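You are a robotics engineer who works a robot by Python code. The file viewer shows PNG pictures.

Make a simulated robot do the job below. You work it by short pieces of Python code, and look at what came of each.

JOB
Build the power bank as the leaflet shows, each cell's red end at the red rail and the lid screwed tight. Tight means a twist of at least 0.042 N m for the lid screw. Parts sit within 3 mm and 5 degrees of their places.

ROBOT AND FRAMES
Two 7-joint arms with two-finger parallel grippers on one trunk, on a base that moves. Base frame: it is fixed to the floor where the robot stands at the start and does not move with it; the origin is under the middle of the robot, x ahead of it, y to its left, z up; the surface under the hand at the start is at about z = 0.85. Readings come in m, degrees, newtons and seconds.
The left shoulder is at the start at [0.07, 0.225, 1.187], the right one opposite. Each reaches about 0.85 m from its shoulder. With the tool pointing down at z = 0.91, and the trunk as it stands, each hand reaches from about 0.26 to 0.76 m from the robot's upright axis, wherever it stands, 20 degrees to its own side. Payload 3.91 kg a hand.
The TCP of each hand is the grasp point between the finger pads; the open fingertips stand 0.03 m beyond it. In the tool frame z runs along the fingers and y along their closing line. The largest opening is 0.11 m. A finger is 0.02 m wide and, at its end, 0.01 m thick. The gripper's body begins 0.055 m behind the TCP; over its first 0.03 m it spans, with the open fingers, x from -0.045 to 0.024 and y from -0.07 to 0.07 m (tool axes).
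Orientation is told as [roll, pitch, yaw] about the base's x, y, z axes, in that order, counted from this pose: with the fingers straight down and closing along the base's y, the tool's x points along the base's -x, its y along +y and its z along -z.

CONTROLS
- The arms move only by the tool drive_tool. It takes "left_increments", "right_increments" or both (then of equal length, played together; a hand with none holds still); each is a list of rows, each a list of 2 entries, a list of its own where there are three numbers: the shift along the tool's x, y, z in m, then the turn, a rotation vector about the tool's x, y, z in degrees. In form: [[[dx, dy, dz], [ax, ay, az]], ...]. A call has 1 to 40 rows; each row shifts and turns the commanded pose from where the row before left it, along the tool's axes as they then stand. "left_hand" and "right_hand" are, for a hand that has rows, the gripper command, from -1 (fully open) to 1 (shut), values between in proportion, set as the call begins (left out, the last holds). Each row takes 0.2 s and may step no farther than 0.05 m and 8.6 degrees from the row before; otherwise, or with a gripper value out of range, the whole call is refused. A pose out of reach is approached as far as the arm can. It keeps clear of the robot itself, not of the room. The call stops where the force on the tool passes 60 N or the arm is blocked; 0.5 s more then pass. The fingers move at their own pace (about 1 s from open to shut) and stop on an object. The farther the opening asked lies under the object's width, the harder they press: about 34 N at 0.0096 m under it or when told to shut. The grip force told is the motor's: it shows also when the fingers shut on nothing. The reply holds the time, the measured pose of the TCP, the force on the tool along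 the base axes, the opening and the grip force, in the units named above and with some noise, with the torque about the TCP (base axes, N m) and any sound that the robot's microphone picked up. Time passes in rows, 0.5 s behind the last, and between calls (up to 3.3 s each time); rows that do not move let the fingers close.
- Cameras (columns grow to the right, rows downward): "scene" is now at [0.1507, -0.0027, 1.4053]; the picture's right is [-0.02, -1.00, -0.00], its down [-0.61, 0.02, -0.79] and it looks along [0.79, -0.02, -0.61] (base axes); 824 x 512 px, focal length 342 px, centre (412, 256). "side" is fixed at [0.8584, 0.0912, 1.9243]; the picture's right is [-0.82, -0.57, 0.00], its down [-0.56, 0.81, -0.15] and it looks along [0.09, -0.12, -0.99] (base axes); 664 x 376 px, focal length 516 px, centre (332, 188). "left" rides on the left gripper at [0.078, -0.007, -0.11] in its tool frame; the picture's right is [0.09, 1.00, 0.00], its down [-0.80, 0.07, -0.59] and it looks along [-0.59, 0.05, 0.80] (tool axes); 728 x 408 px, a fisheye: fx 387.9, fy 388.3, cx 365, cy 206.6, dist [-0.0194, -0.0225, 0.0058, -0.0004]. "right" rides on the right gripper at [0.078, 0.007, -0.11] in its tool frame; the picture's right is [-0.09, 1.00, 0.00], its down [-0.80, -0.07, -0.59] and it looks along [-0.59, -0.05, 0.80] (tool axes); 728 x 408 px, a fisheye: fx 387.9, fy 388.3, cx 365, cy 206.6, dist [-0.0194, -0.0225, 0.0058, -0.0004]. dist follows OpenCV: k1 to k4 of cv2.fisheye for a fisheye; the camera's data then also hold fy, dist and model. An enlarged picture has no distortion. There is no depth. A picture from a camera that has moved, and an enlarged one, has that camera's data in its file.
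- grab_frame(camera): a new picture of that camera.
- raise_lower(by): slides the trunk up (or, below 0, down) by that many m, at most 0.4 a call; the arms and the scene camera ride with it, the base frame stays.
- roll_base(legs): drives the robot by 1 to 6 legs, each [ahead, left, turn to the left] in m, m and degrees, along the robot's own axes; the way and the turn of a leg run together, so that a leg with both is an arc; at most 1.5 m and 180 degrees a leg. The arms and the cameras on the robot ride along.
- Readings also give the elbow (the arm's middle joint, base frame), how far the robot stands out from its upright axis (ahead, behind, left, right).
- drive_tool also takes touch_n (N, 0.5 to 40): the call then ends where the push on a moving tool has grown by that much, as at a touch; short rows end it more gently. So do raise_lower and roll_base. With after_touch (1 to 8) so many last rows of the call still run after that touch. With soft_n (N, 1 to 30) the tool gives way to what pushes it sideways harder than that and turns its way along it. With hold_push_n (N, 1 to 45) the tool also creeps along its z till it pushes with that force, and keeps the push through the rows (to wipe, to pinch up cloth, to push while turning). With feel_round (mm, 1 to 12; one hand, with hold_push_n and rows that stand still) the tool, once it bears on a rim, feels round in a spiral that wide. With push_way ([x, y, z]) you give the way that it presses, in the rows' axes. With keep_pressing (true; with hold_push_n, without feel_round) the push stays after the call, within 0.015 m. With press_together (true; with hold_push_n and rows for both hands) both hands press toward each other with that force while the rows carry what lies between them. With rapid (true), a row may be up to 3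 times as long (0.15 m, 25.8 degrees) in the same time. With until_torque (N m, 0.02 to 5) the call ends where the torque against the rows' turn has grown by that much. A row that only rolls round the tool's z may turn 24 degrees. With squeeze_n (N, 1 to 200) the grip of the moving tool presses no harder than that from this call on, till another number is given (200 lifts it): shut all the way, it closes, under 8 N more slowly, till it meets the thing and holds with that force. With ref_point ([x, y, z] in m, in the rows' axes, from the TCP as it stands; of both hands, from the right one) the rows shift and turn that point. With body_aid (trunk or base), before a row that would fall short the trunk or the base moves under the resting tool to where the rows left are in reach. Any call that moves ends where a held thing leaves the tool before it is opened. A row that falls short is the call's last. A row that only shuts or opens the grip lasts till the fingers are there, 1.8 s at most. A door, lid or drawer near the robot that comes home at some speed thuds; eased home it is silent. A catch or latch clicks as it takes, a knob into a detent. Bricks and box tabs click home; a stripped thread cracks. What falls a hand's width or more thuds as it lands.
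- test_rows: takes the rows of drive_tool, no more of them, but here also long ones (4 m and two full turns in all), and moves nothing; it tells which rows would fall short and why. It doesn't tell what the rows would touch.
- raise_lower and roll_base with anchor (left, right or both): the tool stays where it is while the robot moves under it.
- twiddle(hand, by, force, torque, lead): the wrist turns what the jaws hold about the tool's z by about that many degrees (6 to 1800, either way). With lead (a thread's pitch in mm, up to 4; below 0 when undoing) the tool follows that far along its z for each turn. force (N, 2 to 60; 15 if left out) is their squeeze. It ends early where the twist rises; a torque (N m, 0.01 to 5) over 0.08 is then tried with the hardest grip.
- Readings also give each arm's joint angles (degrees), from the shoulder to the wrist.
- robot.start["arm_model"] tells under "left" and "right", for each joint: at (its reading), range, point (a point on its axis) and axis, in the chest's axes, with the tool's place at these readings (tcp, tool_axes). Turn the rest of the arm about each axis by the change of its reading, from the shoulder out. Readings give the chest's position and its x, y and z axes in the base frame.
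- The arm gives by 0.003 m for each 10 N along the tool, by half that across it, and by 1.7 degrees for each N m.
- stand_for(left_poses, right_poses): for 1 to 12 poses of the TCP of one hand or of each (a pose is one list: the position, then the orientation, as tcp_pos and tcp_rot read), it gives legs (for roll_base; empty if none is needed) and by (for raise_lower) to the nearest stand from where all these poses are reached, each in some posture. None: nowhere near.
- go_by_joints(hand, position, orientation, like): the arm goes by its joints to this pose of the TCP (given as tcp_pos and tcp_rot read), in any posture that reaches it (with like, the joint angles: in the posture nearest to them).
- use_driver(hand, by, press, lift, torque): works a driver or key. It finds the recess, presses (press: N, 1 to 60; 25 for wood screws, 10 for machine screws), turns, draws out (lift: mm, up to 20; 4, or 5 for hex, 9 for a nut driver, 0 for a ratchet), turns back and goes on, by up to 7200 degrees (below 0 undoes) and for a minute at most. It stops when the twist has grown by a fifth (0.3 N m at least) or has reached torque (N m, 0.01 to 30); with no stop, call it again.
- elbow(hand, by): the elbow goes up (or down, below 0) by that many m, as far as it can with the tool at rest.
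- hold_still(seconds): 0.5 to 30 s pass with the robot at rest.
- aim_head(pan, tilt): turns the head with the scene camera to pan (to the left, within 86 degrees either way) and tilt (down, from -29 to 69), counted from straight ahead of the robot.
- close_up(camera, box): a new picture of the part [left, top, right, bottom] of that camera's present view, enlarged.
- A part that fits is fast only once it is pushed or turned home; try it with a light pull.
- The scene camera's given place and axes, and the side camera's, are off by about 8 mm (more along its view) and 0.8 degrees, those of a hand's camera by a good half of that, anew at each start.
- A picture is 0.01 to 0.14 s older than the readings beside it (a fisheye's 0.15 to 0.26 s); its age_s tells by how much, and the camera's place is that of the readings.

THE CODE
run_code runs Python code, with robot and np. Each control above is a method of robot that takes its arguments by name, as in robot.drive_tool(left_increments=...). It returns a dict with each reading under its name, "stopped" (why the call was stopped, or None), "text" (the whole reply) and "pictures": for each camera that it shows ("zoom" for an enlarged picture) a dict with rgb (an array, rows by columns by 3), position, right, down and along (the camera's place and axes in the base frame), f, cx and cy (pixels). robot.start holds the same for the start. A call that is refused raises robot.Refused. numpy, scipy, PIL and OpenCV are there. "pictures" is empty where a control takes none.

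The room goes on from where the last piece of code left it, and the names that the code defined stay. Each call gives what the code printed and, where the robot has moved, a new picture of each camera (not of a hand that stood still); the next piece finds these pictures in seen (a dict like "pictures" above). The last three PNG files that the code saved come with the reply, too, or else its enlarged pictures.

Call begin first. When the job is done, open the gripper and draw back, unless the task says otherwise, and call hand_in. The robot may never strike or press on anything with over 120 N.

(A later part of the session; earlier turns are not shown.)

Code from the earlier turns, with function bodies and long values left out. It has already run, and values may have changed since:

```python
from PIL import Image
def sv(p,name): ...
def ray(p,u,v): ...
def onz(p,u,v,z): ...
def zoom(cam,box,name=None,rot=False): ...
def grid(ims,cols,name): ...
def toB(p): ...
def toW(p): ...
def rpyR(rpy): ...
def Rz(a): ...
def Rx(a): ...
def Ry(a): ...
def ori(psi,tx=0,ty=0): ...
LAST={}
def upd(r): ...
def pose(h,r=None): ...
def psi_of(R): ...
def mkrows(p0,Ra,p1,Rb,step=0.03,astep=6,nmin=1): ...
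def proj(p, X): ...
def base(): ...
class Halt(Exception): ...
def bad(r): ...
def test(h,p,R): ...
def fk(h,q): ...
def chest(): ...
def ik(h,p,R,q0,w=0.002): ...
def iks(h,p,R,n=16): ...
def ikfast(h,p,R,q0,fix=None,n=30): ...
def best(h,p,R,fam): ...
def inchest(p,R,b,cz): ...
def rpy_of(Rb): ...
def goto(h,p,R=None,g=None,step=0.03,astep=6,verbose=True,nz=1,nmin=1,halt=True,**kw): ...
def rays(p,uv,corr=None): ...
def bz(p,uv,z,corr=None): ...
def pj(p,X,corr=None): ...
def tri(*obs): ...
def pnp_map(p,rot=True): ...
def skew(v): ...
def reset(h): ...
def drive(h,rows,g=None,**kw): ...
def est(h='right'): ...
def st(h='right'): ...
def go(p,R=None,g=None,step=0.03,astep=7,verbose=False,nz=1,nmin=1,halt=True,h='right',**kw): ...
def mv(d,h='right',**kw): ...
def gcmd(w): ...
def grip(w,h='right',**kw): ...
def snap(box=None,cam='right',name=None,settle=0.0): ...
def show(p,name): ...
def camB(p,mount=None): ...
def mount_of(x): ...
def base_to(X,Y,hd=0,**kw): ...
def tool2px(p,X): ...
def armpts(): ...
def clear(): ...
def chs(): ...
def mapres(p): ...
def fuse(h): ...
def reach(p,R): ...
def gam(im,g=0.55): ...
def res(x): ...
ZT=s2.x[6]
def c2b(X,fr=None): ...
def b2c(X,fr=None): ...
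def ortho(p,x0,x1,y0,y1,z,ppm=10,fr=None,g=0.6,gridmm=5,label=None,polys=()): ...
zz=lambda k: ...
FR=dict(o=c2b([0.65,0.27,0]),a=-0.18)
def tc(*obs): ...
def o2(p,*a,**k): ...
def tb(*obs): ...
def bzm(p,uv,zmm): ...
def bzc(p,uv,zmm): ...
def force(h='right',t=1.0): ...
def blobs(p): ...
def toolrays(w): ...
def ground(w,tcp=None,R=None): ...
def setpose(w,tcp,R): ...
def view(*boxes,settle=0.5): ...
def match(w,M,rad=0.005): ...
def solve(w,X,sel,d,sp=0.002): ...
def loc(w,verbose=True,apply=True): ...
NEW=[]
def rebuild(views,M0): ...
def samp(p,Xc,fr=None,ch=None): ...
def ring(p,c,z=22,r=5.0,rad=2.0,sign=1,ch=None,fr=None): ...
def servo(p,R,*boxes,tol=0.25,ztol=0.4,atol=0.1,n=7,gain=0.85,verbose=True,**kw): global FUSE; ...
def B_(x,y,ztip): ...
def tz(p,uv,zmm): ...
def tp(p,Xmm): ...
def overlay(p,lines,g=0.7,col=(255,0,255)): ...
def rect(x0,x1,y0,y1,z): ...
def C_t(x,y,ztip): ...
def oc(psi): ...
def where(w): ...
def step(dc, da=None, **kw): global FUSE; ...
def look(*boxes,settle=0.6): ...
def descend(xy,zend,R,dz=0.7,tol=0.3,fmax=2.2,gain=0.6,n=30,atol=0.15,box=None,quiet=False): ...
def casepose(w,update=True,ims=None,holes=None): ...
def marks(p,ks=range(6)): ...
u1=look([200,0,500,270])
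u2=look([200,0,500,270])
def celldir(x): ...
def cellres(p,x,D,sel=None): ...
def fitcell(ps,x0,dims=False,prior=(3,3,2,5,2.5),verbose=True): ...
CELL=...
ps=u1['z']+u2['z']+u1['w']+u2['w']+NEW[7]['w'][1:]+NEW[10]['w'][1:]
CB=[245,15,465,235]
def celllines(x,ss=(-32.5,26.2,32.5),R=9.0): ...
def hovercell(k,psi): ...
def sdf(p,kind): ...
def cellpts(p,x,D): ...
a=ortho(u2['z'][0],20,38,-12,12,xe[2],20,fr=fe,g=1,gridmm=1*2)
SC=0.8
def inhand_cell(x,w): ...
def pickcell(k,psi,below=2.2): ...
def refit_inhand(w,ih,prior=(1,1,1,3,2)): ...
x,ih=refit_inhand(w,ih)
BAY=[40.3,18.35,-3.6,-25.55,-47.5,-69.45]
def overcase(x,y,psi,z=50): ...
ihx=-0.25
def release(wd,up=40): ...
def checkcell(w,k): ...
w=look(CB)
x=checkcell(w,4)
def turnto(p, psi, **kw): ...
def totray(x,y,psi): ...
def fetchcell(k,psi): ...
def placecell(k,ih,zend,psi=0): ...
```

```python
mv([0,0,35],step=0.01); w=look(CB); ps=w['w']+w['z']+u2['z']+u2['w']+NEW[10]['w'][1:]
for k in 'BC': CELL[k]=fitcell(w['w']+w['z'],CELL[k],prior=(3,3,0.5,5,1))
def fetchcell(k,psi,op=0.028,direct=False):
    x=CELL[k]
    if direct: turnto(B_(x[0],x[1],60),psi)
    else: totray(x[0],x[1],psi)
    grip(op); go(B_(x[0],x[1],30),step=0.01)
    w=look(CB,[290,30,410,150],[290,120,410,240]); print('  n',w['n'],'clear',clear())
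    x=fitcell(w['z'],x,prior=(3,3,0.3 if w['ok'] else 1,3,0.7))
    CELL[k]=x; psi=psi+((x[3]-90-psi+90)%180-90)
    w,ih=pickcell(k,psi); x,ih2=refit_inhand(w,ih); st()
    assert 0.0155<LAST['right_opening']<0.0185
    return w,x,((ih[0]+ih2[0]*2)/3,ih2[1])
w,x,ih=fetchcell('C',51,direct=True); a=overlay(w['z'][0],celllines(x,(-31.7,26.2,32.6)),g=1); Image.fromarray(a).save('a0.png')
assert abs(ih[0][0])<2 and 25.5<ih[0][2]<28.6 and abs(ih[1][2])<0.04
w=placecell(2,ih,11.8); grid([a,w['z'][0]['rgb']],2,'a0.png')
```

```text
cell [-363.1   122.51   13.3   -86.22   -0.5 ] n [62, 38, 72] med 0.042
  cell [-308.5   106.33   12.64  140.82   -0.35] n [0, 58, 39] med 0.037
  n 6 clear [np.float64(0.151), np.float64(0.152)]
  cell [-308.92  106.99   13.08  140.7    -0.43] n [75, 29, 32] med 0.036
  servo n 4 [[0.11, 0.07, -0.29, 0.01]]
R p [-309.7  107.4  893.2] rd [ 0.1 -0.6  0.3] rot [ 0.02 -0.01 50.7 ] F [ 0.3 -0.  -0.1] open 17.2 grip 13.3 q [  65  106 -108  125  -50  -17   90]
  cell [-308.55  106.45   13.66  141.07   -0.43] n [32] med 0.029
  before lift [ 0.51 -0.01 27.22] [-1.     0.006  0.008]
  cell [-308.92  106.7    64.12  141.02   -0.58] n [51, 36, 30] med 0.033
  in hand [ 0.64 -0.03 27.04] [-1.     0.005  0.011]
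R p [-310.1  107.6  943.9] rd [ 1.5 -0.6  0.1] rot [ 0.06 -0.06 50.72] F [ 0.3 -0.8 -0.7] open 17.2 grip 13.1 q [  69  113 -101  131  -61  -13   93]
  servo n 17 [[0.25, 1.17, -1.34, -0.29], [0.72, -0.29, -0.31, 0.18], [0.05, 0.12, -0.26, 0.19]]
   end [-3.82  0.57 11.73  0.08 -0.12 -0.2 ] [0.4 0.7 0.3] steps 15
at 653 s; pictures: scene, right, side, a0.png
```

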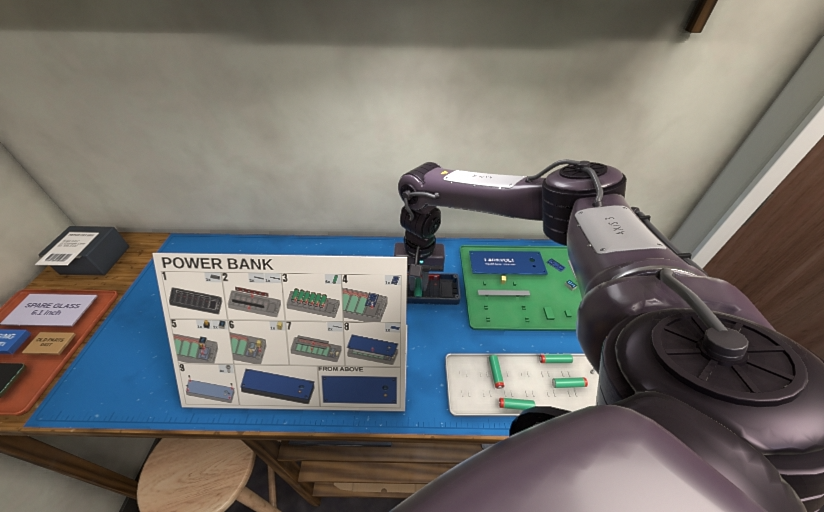

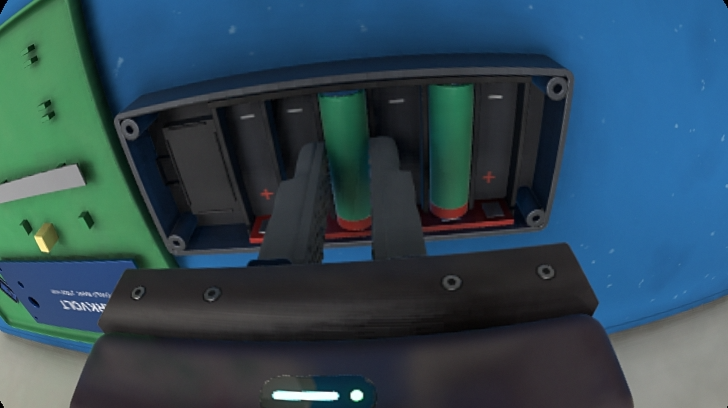

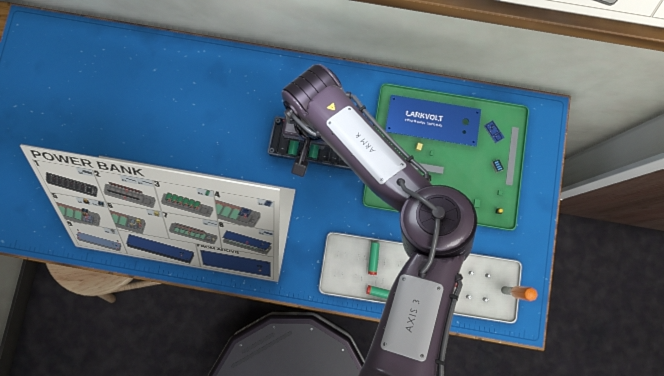

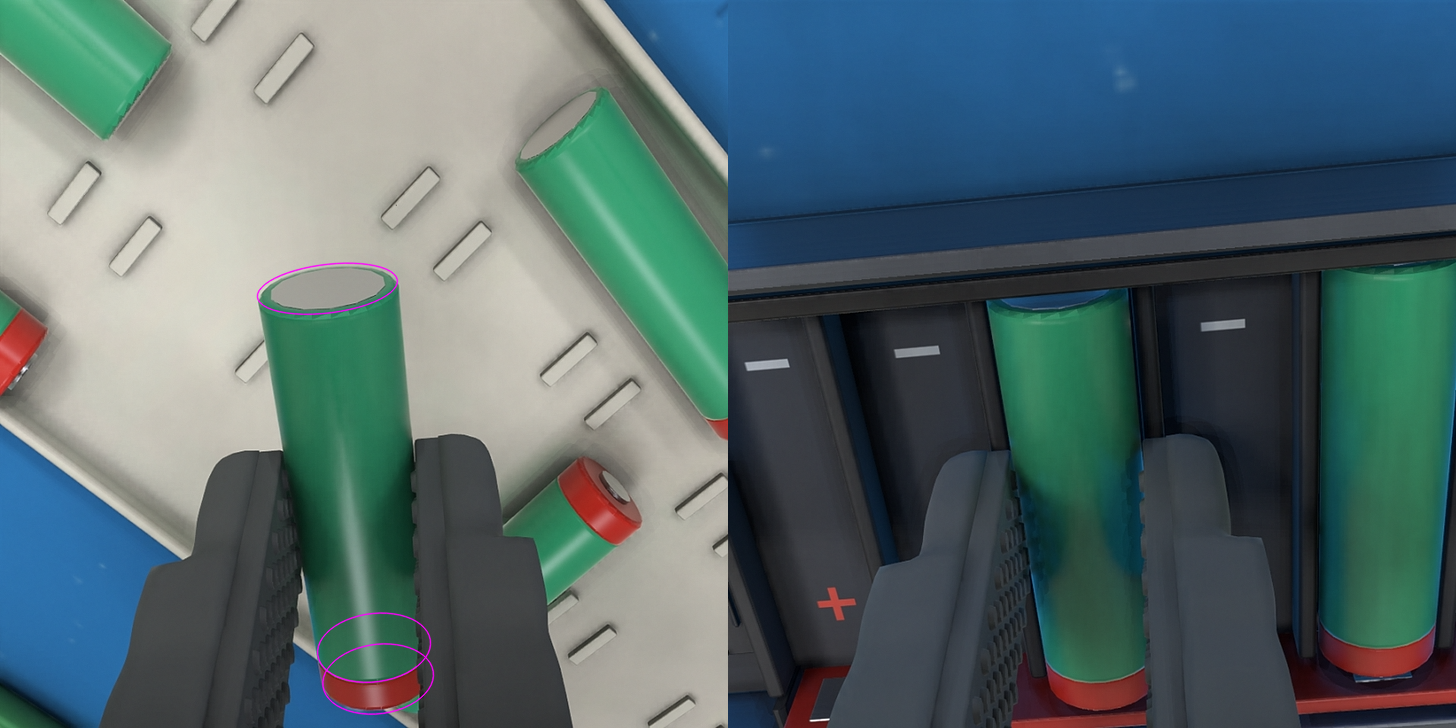

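```python
def finishcell(k):
    release(0.023); go(C_t(BAY[k],12,45),g=gcmd(0.08)); w=look(CB); x=checkcell(w,k); casepose(w,False); return w,x
finishcell(2)
w,x,ih=fetchcell('B',183.8); a=overlay(w['z'][0],celllines(x,(-31.7,26.2,32.6)),g=1); Image.fromarray(a).save('a0.png')
assert abs(ih[0][0])<2 and 25.5<ih[0][2]<28.6 and abs(ih[1][2])<0.04
w=placecell(0,ih,11.8); grid([a,w['z'][0]['rgb']],2,'a0.png')
```

```text
bay 2 cell at [0.12 2.45 6.52] [0.41 3.94]
  case shift [0.09 0.14] -0.04 n 4 res 0.34
  n 14 clear [np.float64(0.07), np.float64(0.185)]
  cell [-363.09  122.62   13.53  -86.19   -0.63] n [41, 26, 28] med 0.026
  servo n 14 [[-0.3, -0.21, 1.16, 0.25], [0.24, -0.34, -0.46, -0.09]]
R p [-363.3  122.2  893.8] rd [ 0.1  0.1 -0.2] rot [  -0.01   -0.04 -176.1 ] F [0.9 1.  1.6] open 17.2 grip 12.4 q [ 54  95 -93 122 -54 -17 -33]
  cell [-363.26  123.09   13.42  -86.     -0.26] n [31] med 0.021
  before lift [-0.03  0.1  27.36] [-1.     0.002  0.005]
  cell [-362.84  124.23   64.14  -86.05   -0.94] n [53, 35, 28] med 0.049
  in hand [ 0.4   0.05 26.63] [-1.     0.001  0.017]
R p [-362.8  123.   943.5] rd [ 0.1 -0.9  0.7] rot [   0.01    0.06 -176.08] F [0.2 1.1 0.2] open 17.2 grip 12.8 q [ 57 100 -87 128 -63 -13 -29]
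  servo n 18 [[0.11, -0.54, -1.38, 0.18]]
   end [40.34  0.58 11.72  0.26 -0.2  -0.18] [-0.  -0.1 -1.1] steps 13
at 709 s; pictures: scene, right, side, a0.png
```

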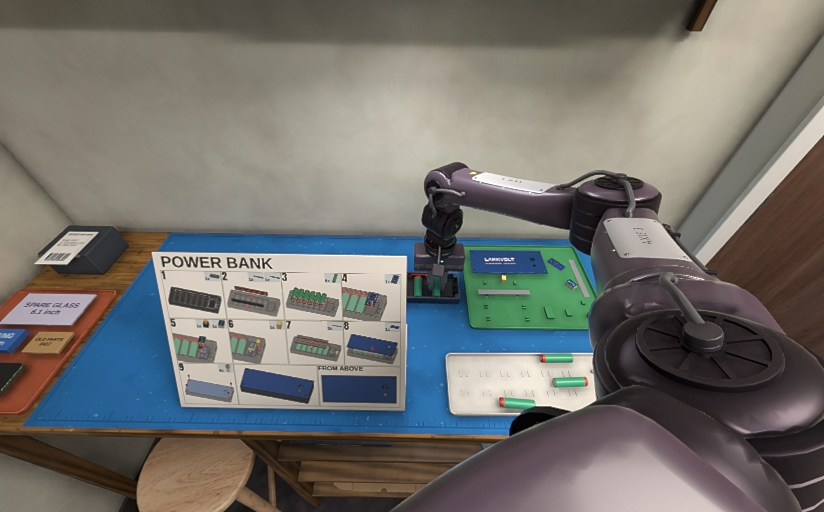

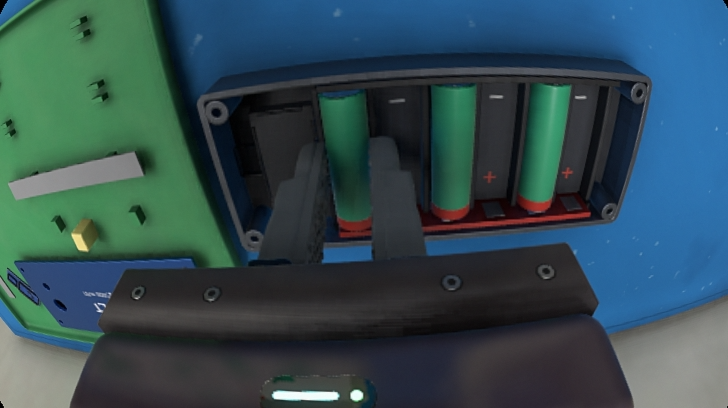

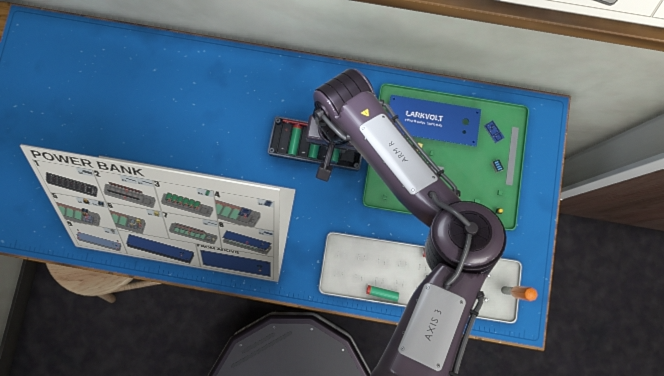

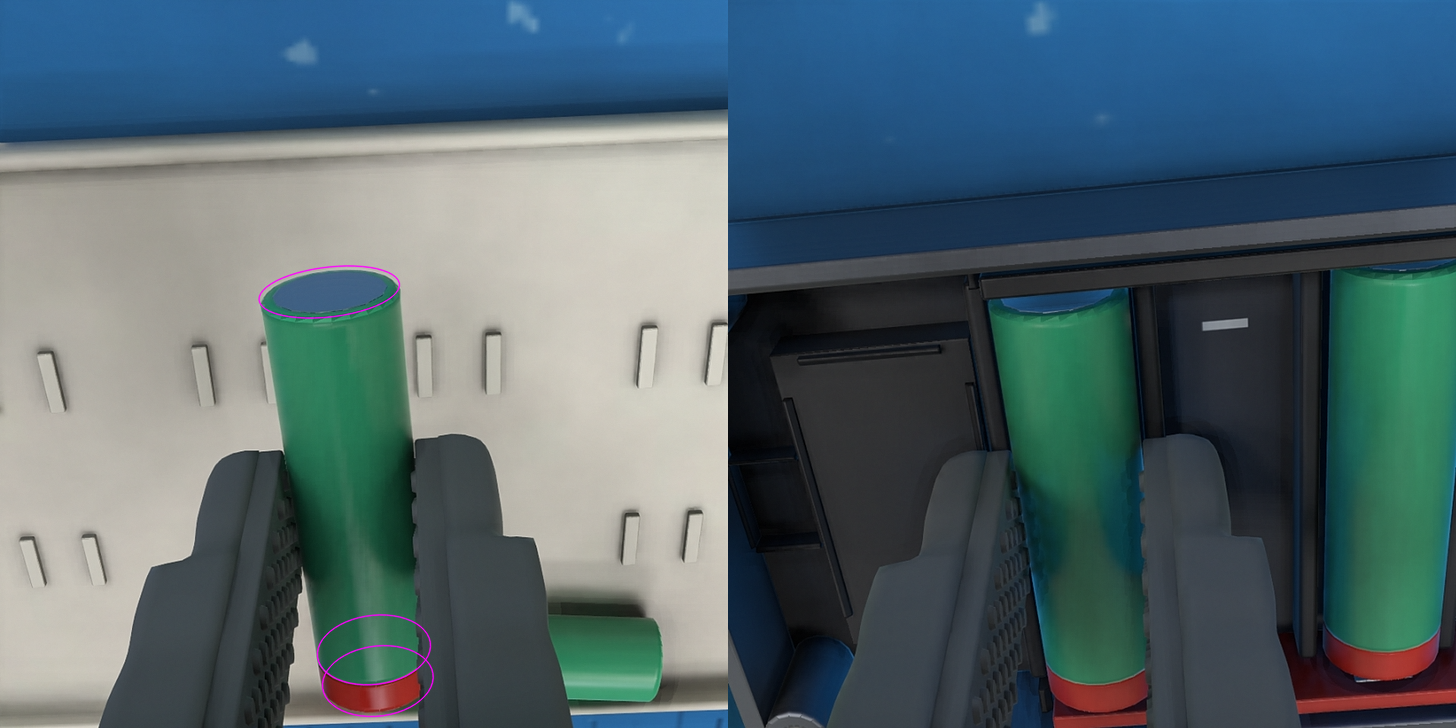

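```python
release(0.023); go(C_t(10,0,70),oc(90),g=gcmd(0.11)); w=look([235,0,475,240]); casepose(w,False)
for k in(0,2,4): checkcell(w,k)
a=w['z'][0]['rgb']
go([-0.40,0.28,0.96]); base_to(-0.49,-0.375,39); st()
def pickcell(k,psi,below=1.7):
    x=CELL[k]; c=x[:3]+celldir(x)*SC
    go(B_(c[0],c[1],c[2]+11),ori(psi),step=0.004)
    w=look(); go(B_(c[0],c[1],c[2]-below),ori(psi),step=0.003,touch_n=3)
    w=servo(B_(c[0],c[1],c[2]-below),ori(psi),tol=0.7,ztol=0.5,atol=0.4,n=3)
    grip(0,squeeze_n=15); st(); w=look(CB); x=fitcell(w['z'],x,prior=(1,1,0.7,3,1.5)); ih=inhand_cell(x,w); print('  before lift',np.round(ih[0],2),np.round(ih[1],3))
    mv([0,0,8],step=0.003); mv([0,0,42],step=0.012); w=look(CB,[290,30,410,150],[290,120,410,240])
    return w,ih
x=CELL['D']; totray(x[0],x[1],86); grip(0.028); go(B_(x[0],x[1],30),step=0.01); w=look(CB,[290,30,410,150],[290,120,410,240]); st(); print(w['n'],clear())
x=fitcell(w['z']+u1['z']+u2['z'],x); x=fitcell(w['z'],x); CELL['D']=x
grid([a,overlay(w['z'][0],celllines(x,(-31.7,26.2,32.6)),g=1)],2,'a0.png'); wD=w
```

```text
case shift [-0.14  0.03] 0.0 n 4 res 0.26
  bay 0 cell at [ 0.77  0.29 12.06] [-0.18 -0.3 ]
  bay 2 cell at [-0.06  0.09 11.33] [-0.6   0.06]
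  bay 4 cell at [ 0.33 -0.65 11.38] [0.26 0.58]
base [-0.495 -0.372 38.7  ] None chest z 1.3209
R p [-386.9  236.5  961.2] rd [0. 0. 0.] rot [ 0.4  0.2 89.2] F [ 0.6 -0.2  0.6] open 110.1 grip 0.0 q [ 68  81 -82  94 -76  -4  52]
R p [-333.7   58.5  911.1] rd [-0.1 -0.3  0.5] rot [ 0.07  0.07 85.79] F [0.7 0.4 0.5] open 27.7 grip 0.1 q [ 53 101 -93 128 -54 -17  63]
7 [np.float64(0.155), np.float64(0.154)]
  cell [-333.18   57.54   13.76  176.48   -0.93] n [56, 22, 31, 34, 28] med 0.061
  cell [-333.58   57.67   12.99  176.51   -0.35] n [56, 22, 31] med 0.03
at 735 s; pictures: scene, right, left, side, a0.png
```

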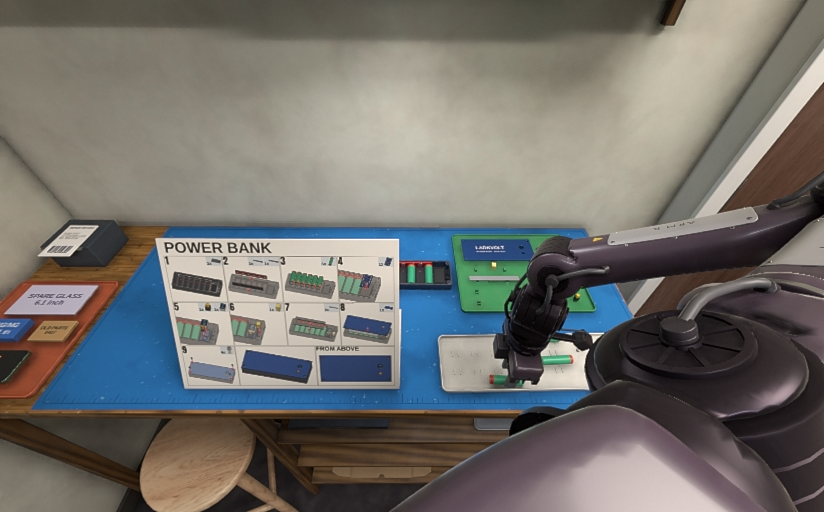

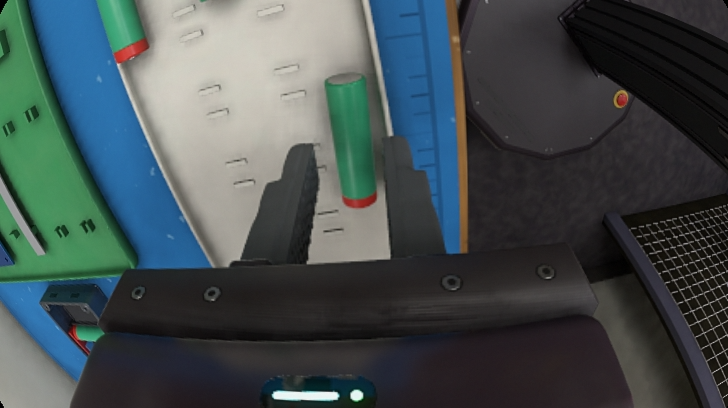

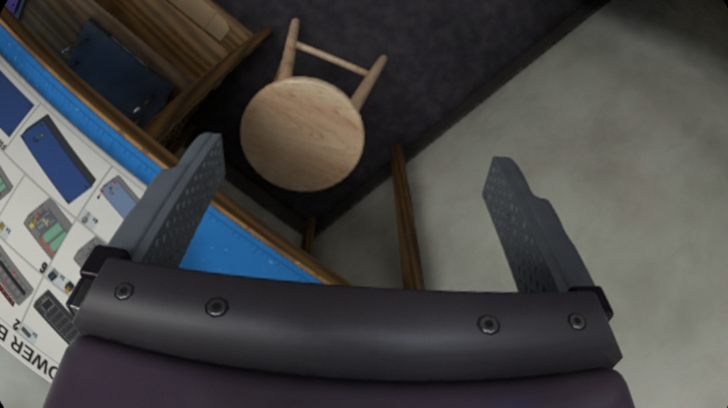

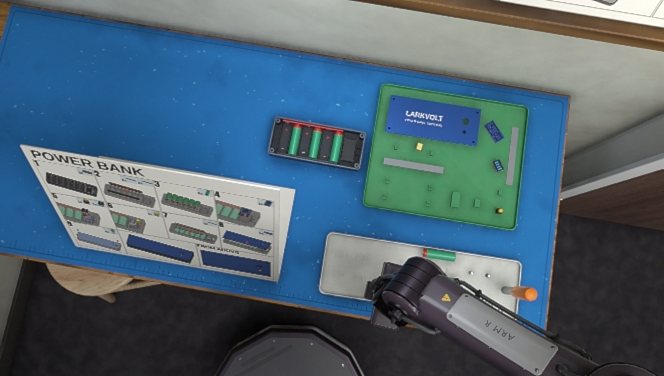

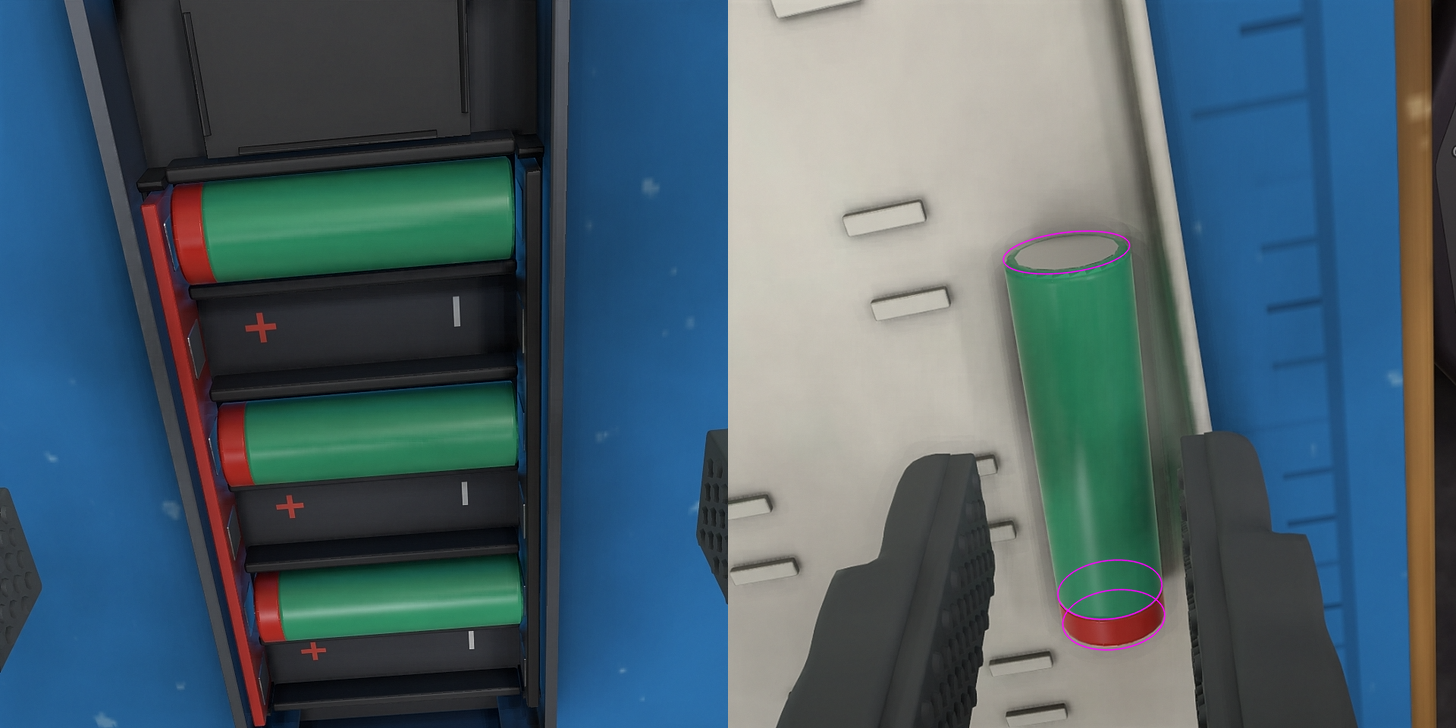

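```python
CELL['D'][2]=12.6
w,ih=pickcell('D',CELL['D'][3]-90,below=1.8); x,ih2=refit_inhand(w,ih); st(); ih=((ih[0]+ih2[0]*2)/3,ih2[1])
a=overlay(w['z'][0],celllines(x,(-31.7,26.2,32.6)),g=1); Image.fromarray(a).save('a0.png')
assert 0.0155<LAST['right_opening']<0.0185 and abs(ih[0][0])<2 and 25.5<ih[0][2]<28.6 and abs(ih[1][2])<0.04
w=placecell(1,ih,20.6); grid([a,w['z'][0]['rgb']],2,'a0.png')
```

```text
servo n 5 [[-0.39, 0.12, -0.93, 0.02], [-0.38, 0.12, -0.74, 0.0], [-0.35, 0.11, -0.58, -0.0]]
R p [-334.    57.6  893.4] rd [-0.8 -2.4  0.6] rot [-0.01 -0.01 86.51] F [ 0.8 -4.8  7.1] open 17.5 grip 14.1 q [ 51  98 -94 125 -51 -18  62]
  cell [-333.79   55.48   11.96  176.8    -0.65] n [36] med 0.023
  before lift [ 0.39  0.05 26.36] [-1.     0.002  0.009]
  cell [-333.55   58.74   61.08  176.46   -0.5 ] n [51, 35, 29] med 0.044
  in hand [ 0.18 -0.06 26.73] [-1.    -0.     0.005]
R p [-334.6   58.8  940.6] rd [ 0.8 -0.1  1. ] rot [-0.22  0.08 86.48] F [-0.3 -0.5 -0.5] open 17.2 grip 12.8 q [ 54 104 -88 132 -59 -14  65]
  servo n 17 [[0.51, 0.87, -0.85, -0.27], [0.21, 0.4, -0.61, 0.08]]
   end [18.06  0.46 20.65  0.03  0.11 -0.05] [ 0.5  0.8 -0.3] steps 7
at 764 s; pictures: scene, right, side, a0.png
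```

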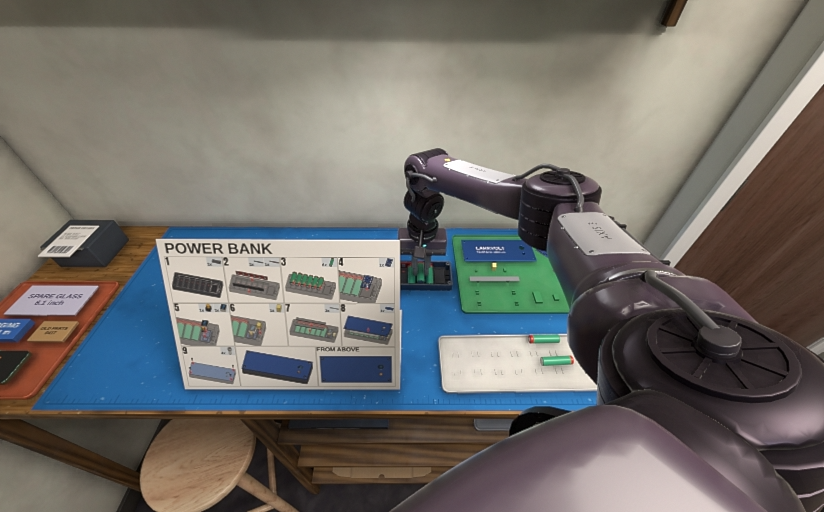

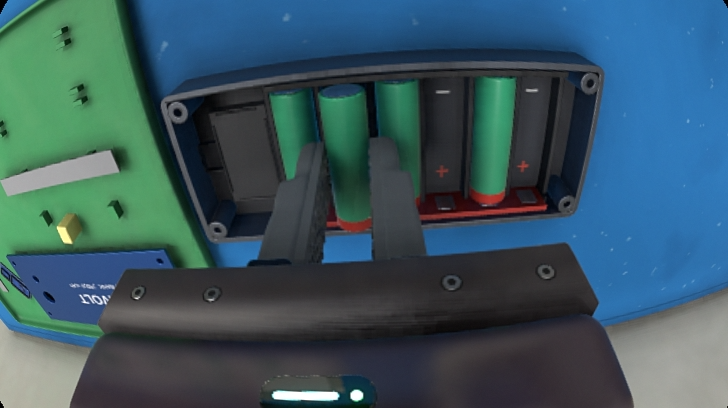

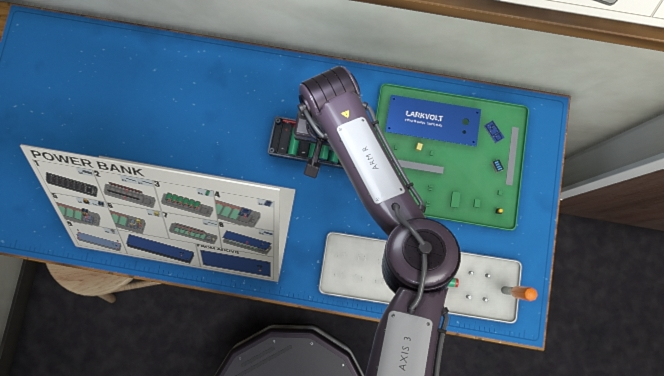

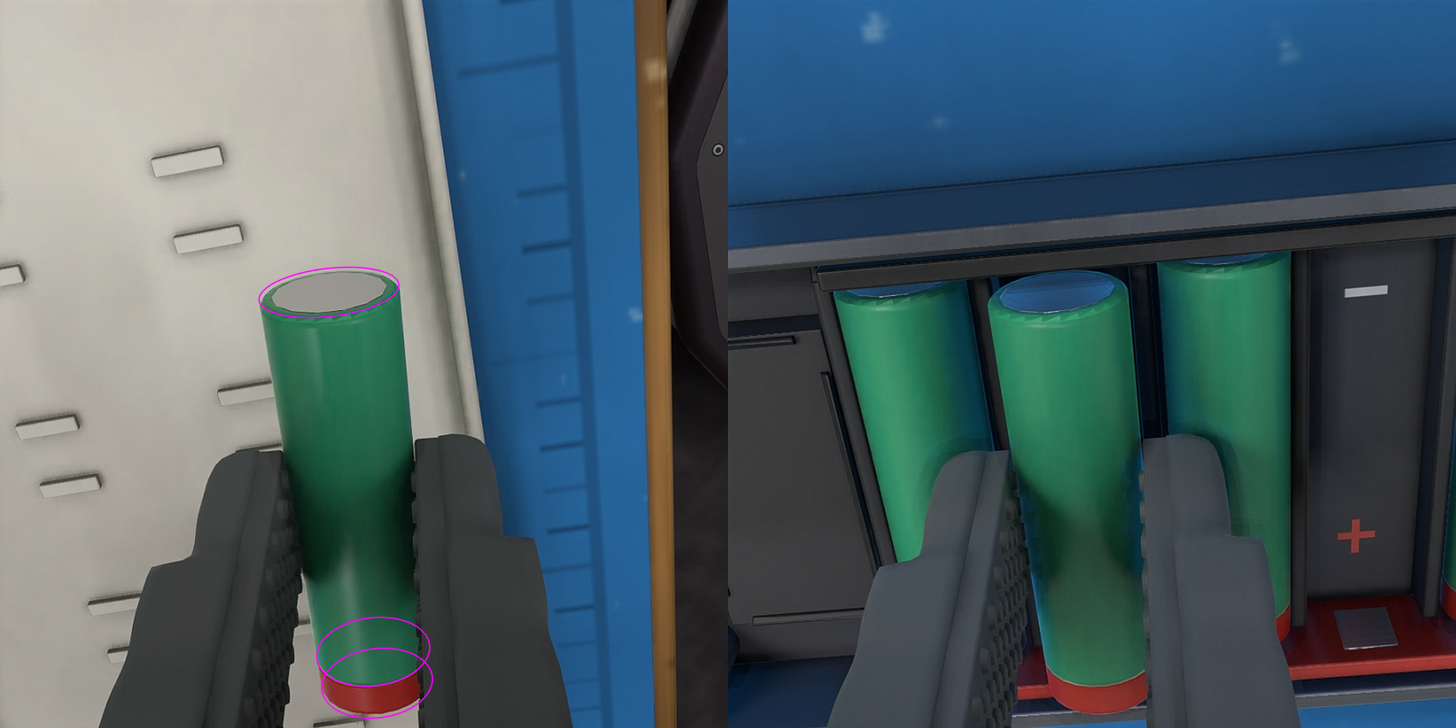

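```python
step([0,0,-0.7]); w=look(); print(where(w),w['F'])
r=grip(0.021); st(); mv([0,0,12],step=0.004); mv([0,0,25],step=0.012)
go(C_t(10,0,70),oc(90),g=gcmd(0.11)); w=look([235,0,475,240]); casepose(w,False)
for k in(0,1,2,4): checkcell(w,k)
show(w['z'][0],'a0.png')
```

```text
[18.08  0.49 20.66  0.01  0.11 -0.06] [ 0.8819  0.4715 -0.7   ]
R p [-501.4  336.3  902.7] rd [-0.3 -1.3 -0.6] rot [ 0.01  0.11 -0.16] F [-0.5 -0.5  1.5] open 21.2 grip 0.0 q [ 69  46 -81  48 -75  -6 128]
    ['heard: snap, snap']
  case shift [0.18 0.1 ] 0.01 n 4 res 0.08
  bay 0 cell at [ 0.63 -0.08 11.72] [-0.4   0.64]
  bay 1 cell at [ 0.81  0.1  11.56] [-0.74 -0.4 ]
  bay 2 cell at [ 0.31 -0.09 11.83] [0.07 0.42]
  bay 4 cell at [ 0.22 -0.62 11.3 ] [0.45 0.54]
at 772 s; pictures: scene, right, side, a0.png
```

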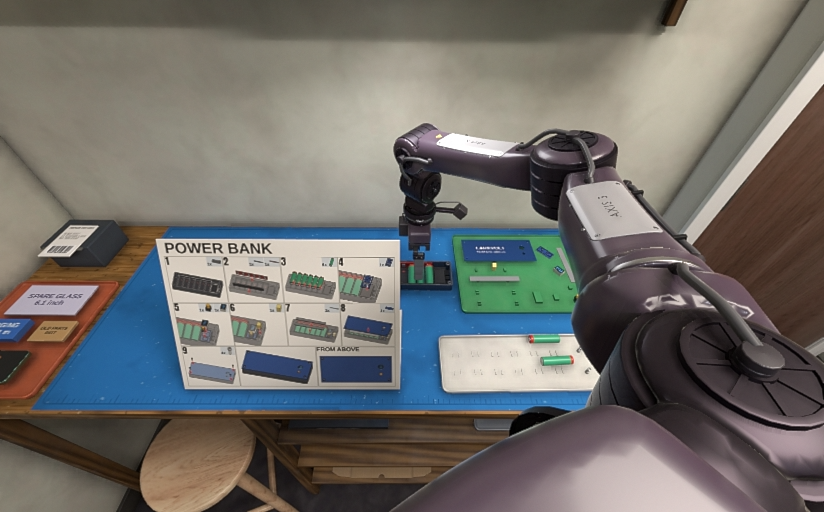

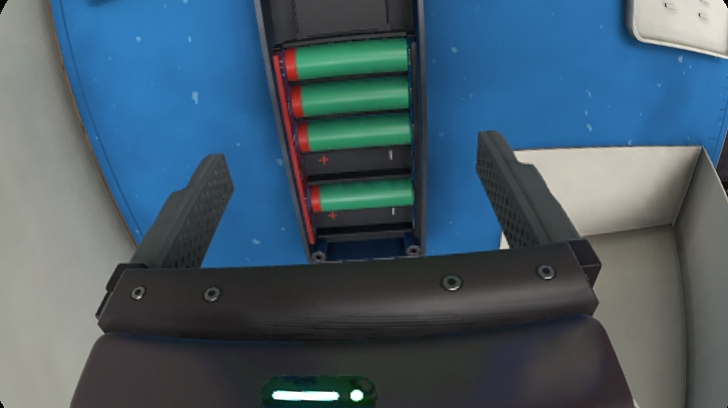

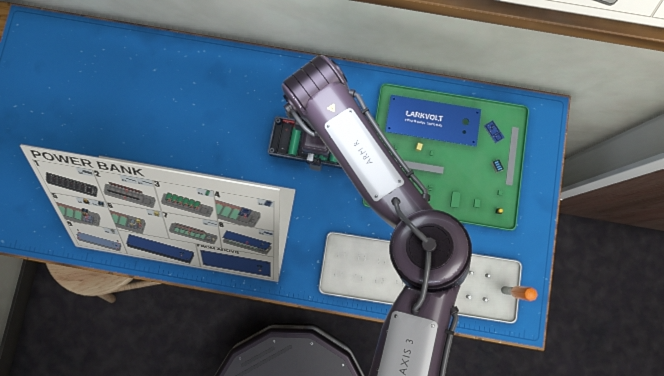

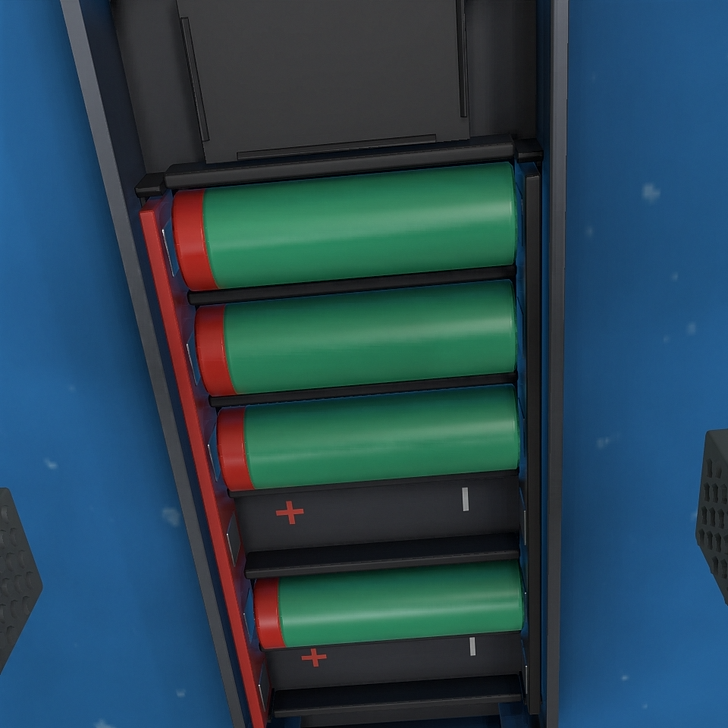

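```python
def upd(r):
    for k,v in r.items():
        if k!='pictures': LAST[k]=v
    for l in r['text'].split('\n'):
        if l.startswith('heard'): print('   >>',l)
    return r
def press(x,y,ztop,F=8,psi=0,up=12,z0=4):
    go(C_t(x,y,ztop+up),oc(psi)); w=look(); go(C_t(x,y,ztop+z0),step=0.003); w=look(); 
    out=[]
    r=drive('right',mkrows(*est(),C_t(x,y,ztop-7),est()[1],step=0.0007),touch_n=F)
    w=look(); print('  press',where(w)[:3],np.round(w['F'],1))
    mv([0,0,up+2],step=0.004,halt=False)
go(C_t(0,0,45),oc(0),g=1.0,squeeze_n=10)
for k in(0,1,2,4): print(k); press(BAY[k],0,20)
w=look(); casepose(w,False)
```

```text
0
  press [40.39 -0.7  20.03] [0.8 0.3 3.2]
1
   >> heard: snap
  press [17.72 -0.56 19.98] [ 0.3 -0.5  3.5]
2
  press [-4.41  0.42 20.1 ] [-0.4  0.3  0.4]
4
   >> heard: snap
  press [-47.32  -0.56  20.03] [ 0.1 -0.4  0.6]
  case shift [0.41 0.25] 0.0 n 4 res 0.29
at 810 s; pictures: scene, right, side, 1651_zoom.png, 1654_zoom.png, 1655_zoom.png
```

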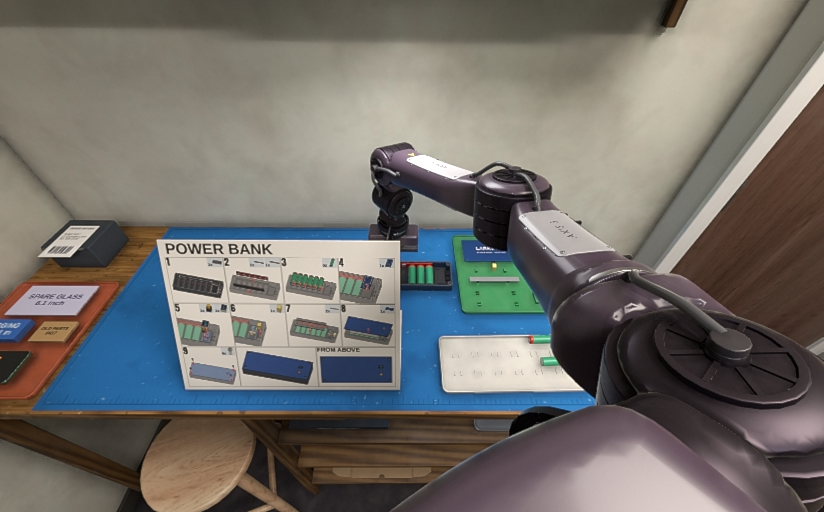

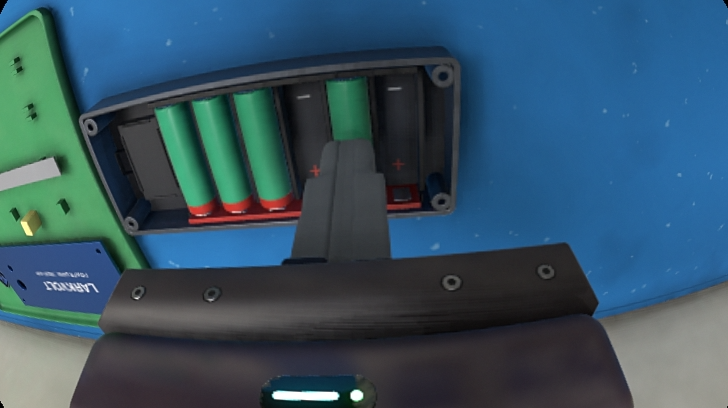

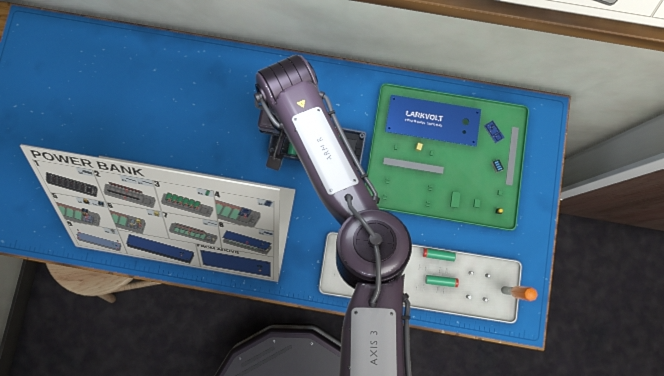

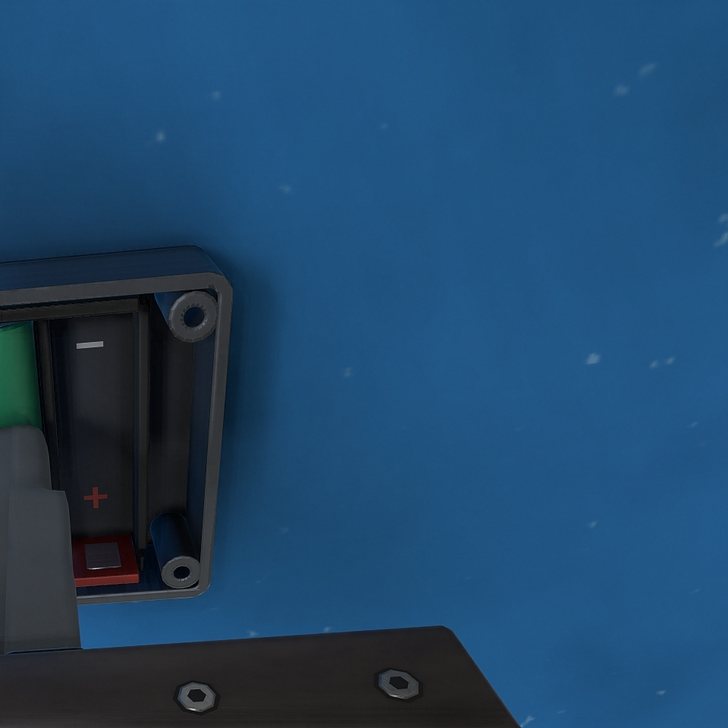

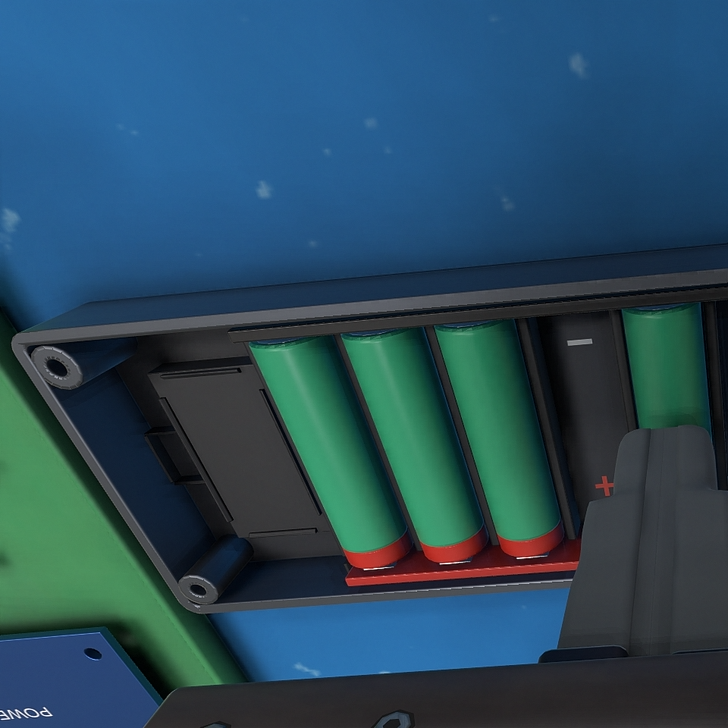

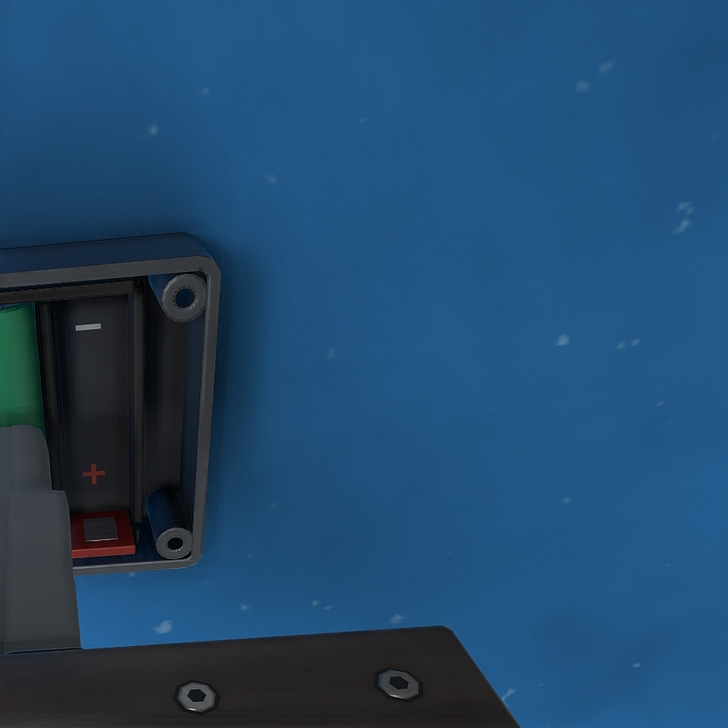

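```python
casepose(w,True)
press(BAY[3],26.3,20,F=10,up=10,z0=5)
press(BAY[3],-26.3,20,F=10,up=10,z0=5)
w=look(CB); casepose(w,False); show(w['z'][0],'a0.png')
```

```text
case shift [0.41 0.25] 0.0 n 4 res 0.29
  press [-27.14  26.19  20.13] [-0.4  0.4  0.5]
  press [-26.01 -27.05  20.05] [ 0.6 -1.1  3.5]
  case shift [-0.16 -0.01] -0.0 n 4 res 0.27
at 830 s; pictures: scene, right, side, a0.png
```

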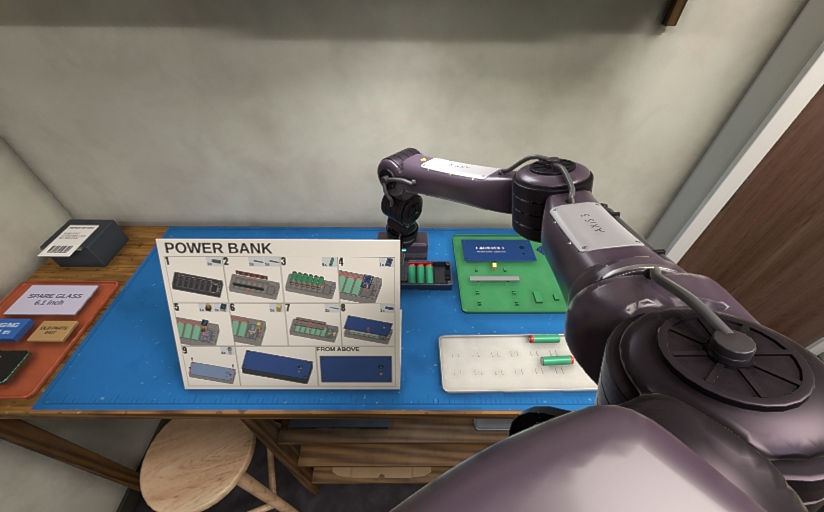

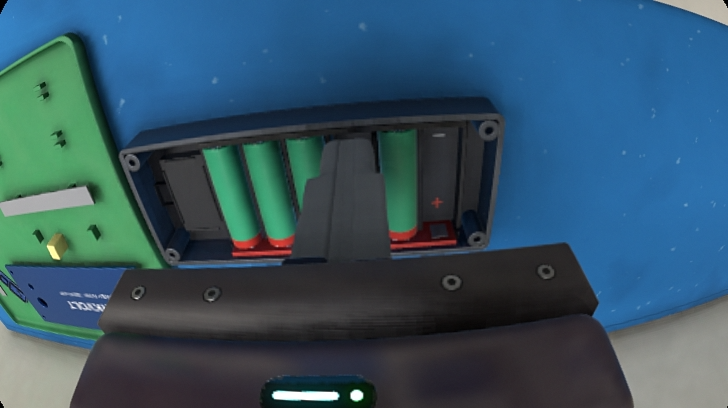

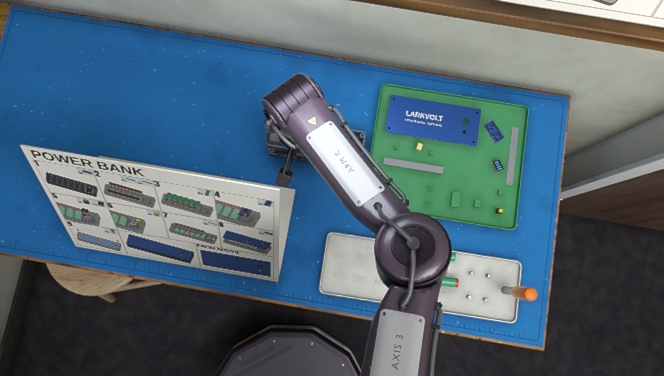

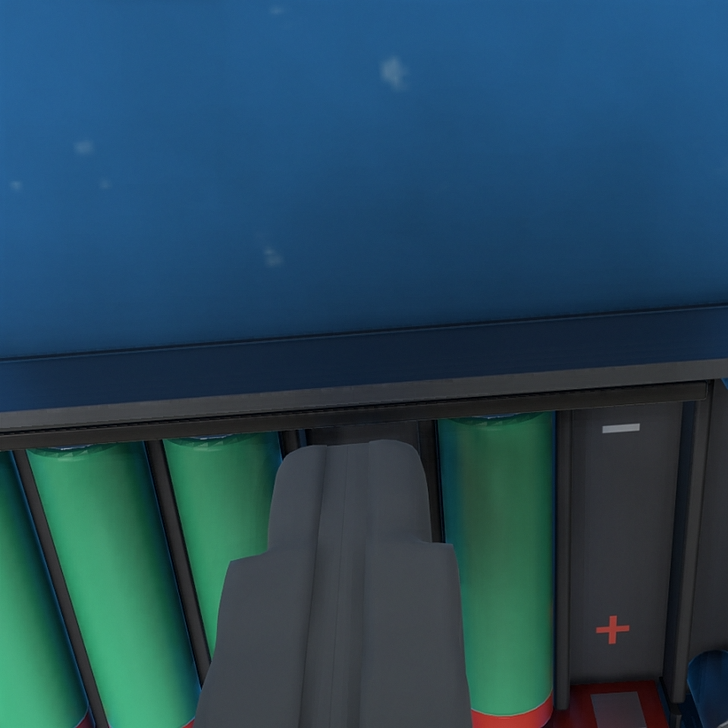

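```python
w,x,ih=fetchcell('F',274.3); a=overlay(w['z'][0],celllines(x,(-31.7,26.2,32.6)),g=1); Image.fromarray(a).save('a0.png')
assert abs(ih[0][0])<2 and 25.5<ih[0][2]<28.6 and abs(ih[1][2])<0.04
w=placecell(3,ih,20.8); grid([a,w['z'][0]['rgb']],2,'a0.png')
```

```text
n 7 clear [np.float64(0.199), np.float64(0.095)]
  cell [-221.31  102.38   12.34    3.52    0.28] n [47, 20, 31] med 0.029
  servo n 6 [[0.42, 0.04, -0.06, -0.01]]
R p [-220.9  102.4  892.8] rd [-0.3 -0.7  1.4] rot [ -0.01  -0.03 -86.47] F [ 0.8 -0.4  2.3] open 17.2 grip 11.8 q [  65  111 -108  113  -48   -7 -147]
  cell [-221.53  102.45   12.44    3.59    0.48] n [37] med 0.02
  before lift [-0.49 -0.13 28.64] [-1.     0.001 -0.009]
  cell [-222.99  102.74   63.05    3.41   -0.23] n [53, 34, 28] med 0.03
  in hand [ 0.11 -0.06 27.73] [-1.    -0.002  0.003]
R p [-222.1  102.8  943.5] rd [-0.2 -0.3  0.4] rot [ -0.07   0.01 -86.45] F [ 0.   0.8 -1.1] open 17.2 grip 12.2 q [  68  117 -101  118  -57   -5 -147]
  servo n 20 [[-0.43, 0.22, 0.54, 0.26]]
   end [-26.13  -0.04  20.16  -0.16   0.15  -0.23] [-0.  -0.1 -0.9] steps 12
at 885 s; pictures: scene, right, side, a0.png
```

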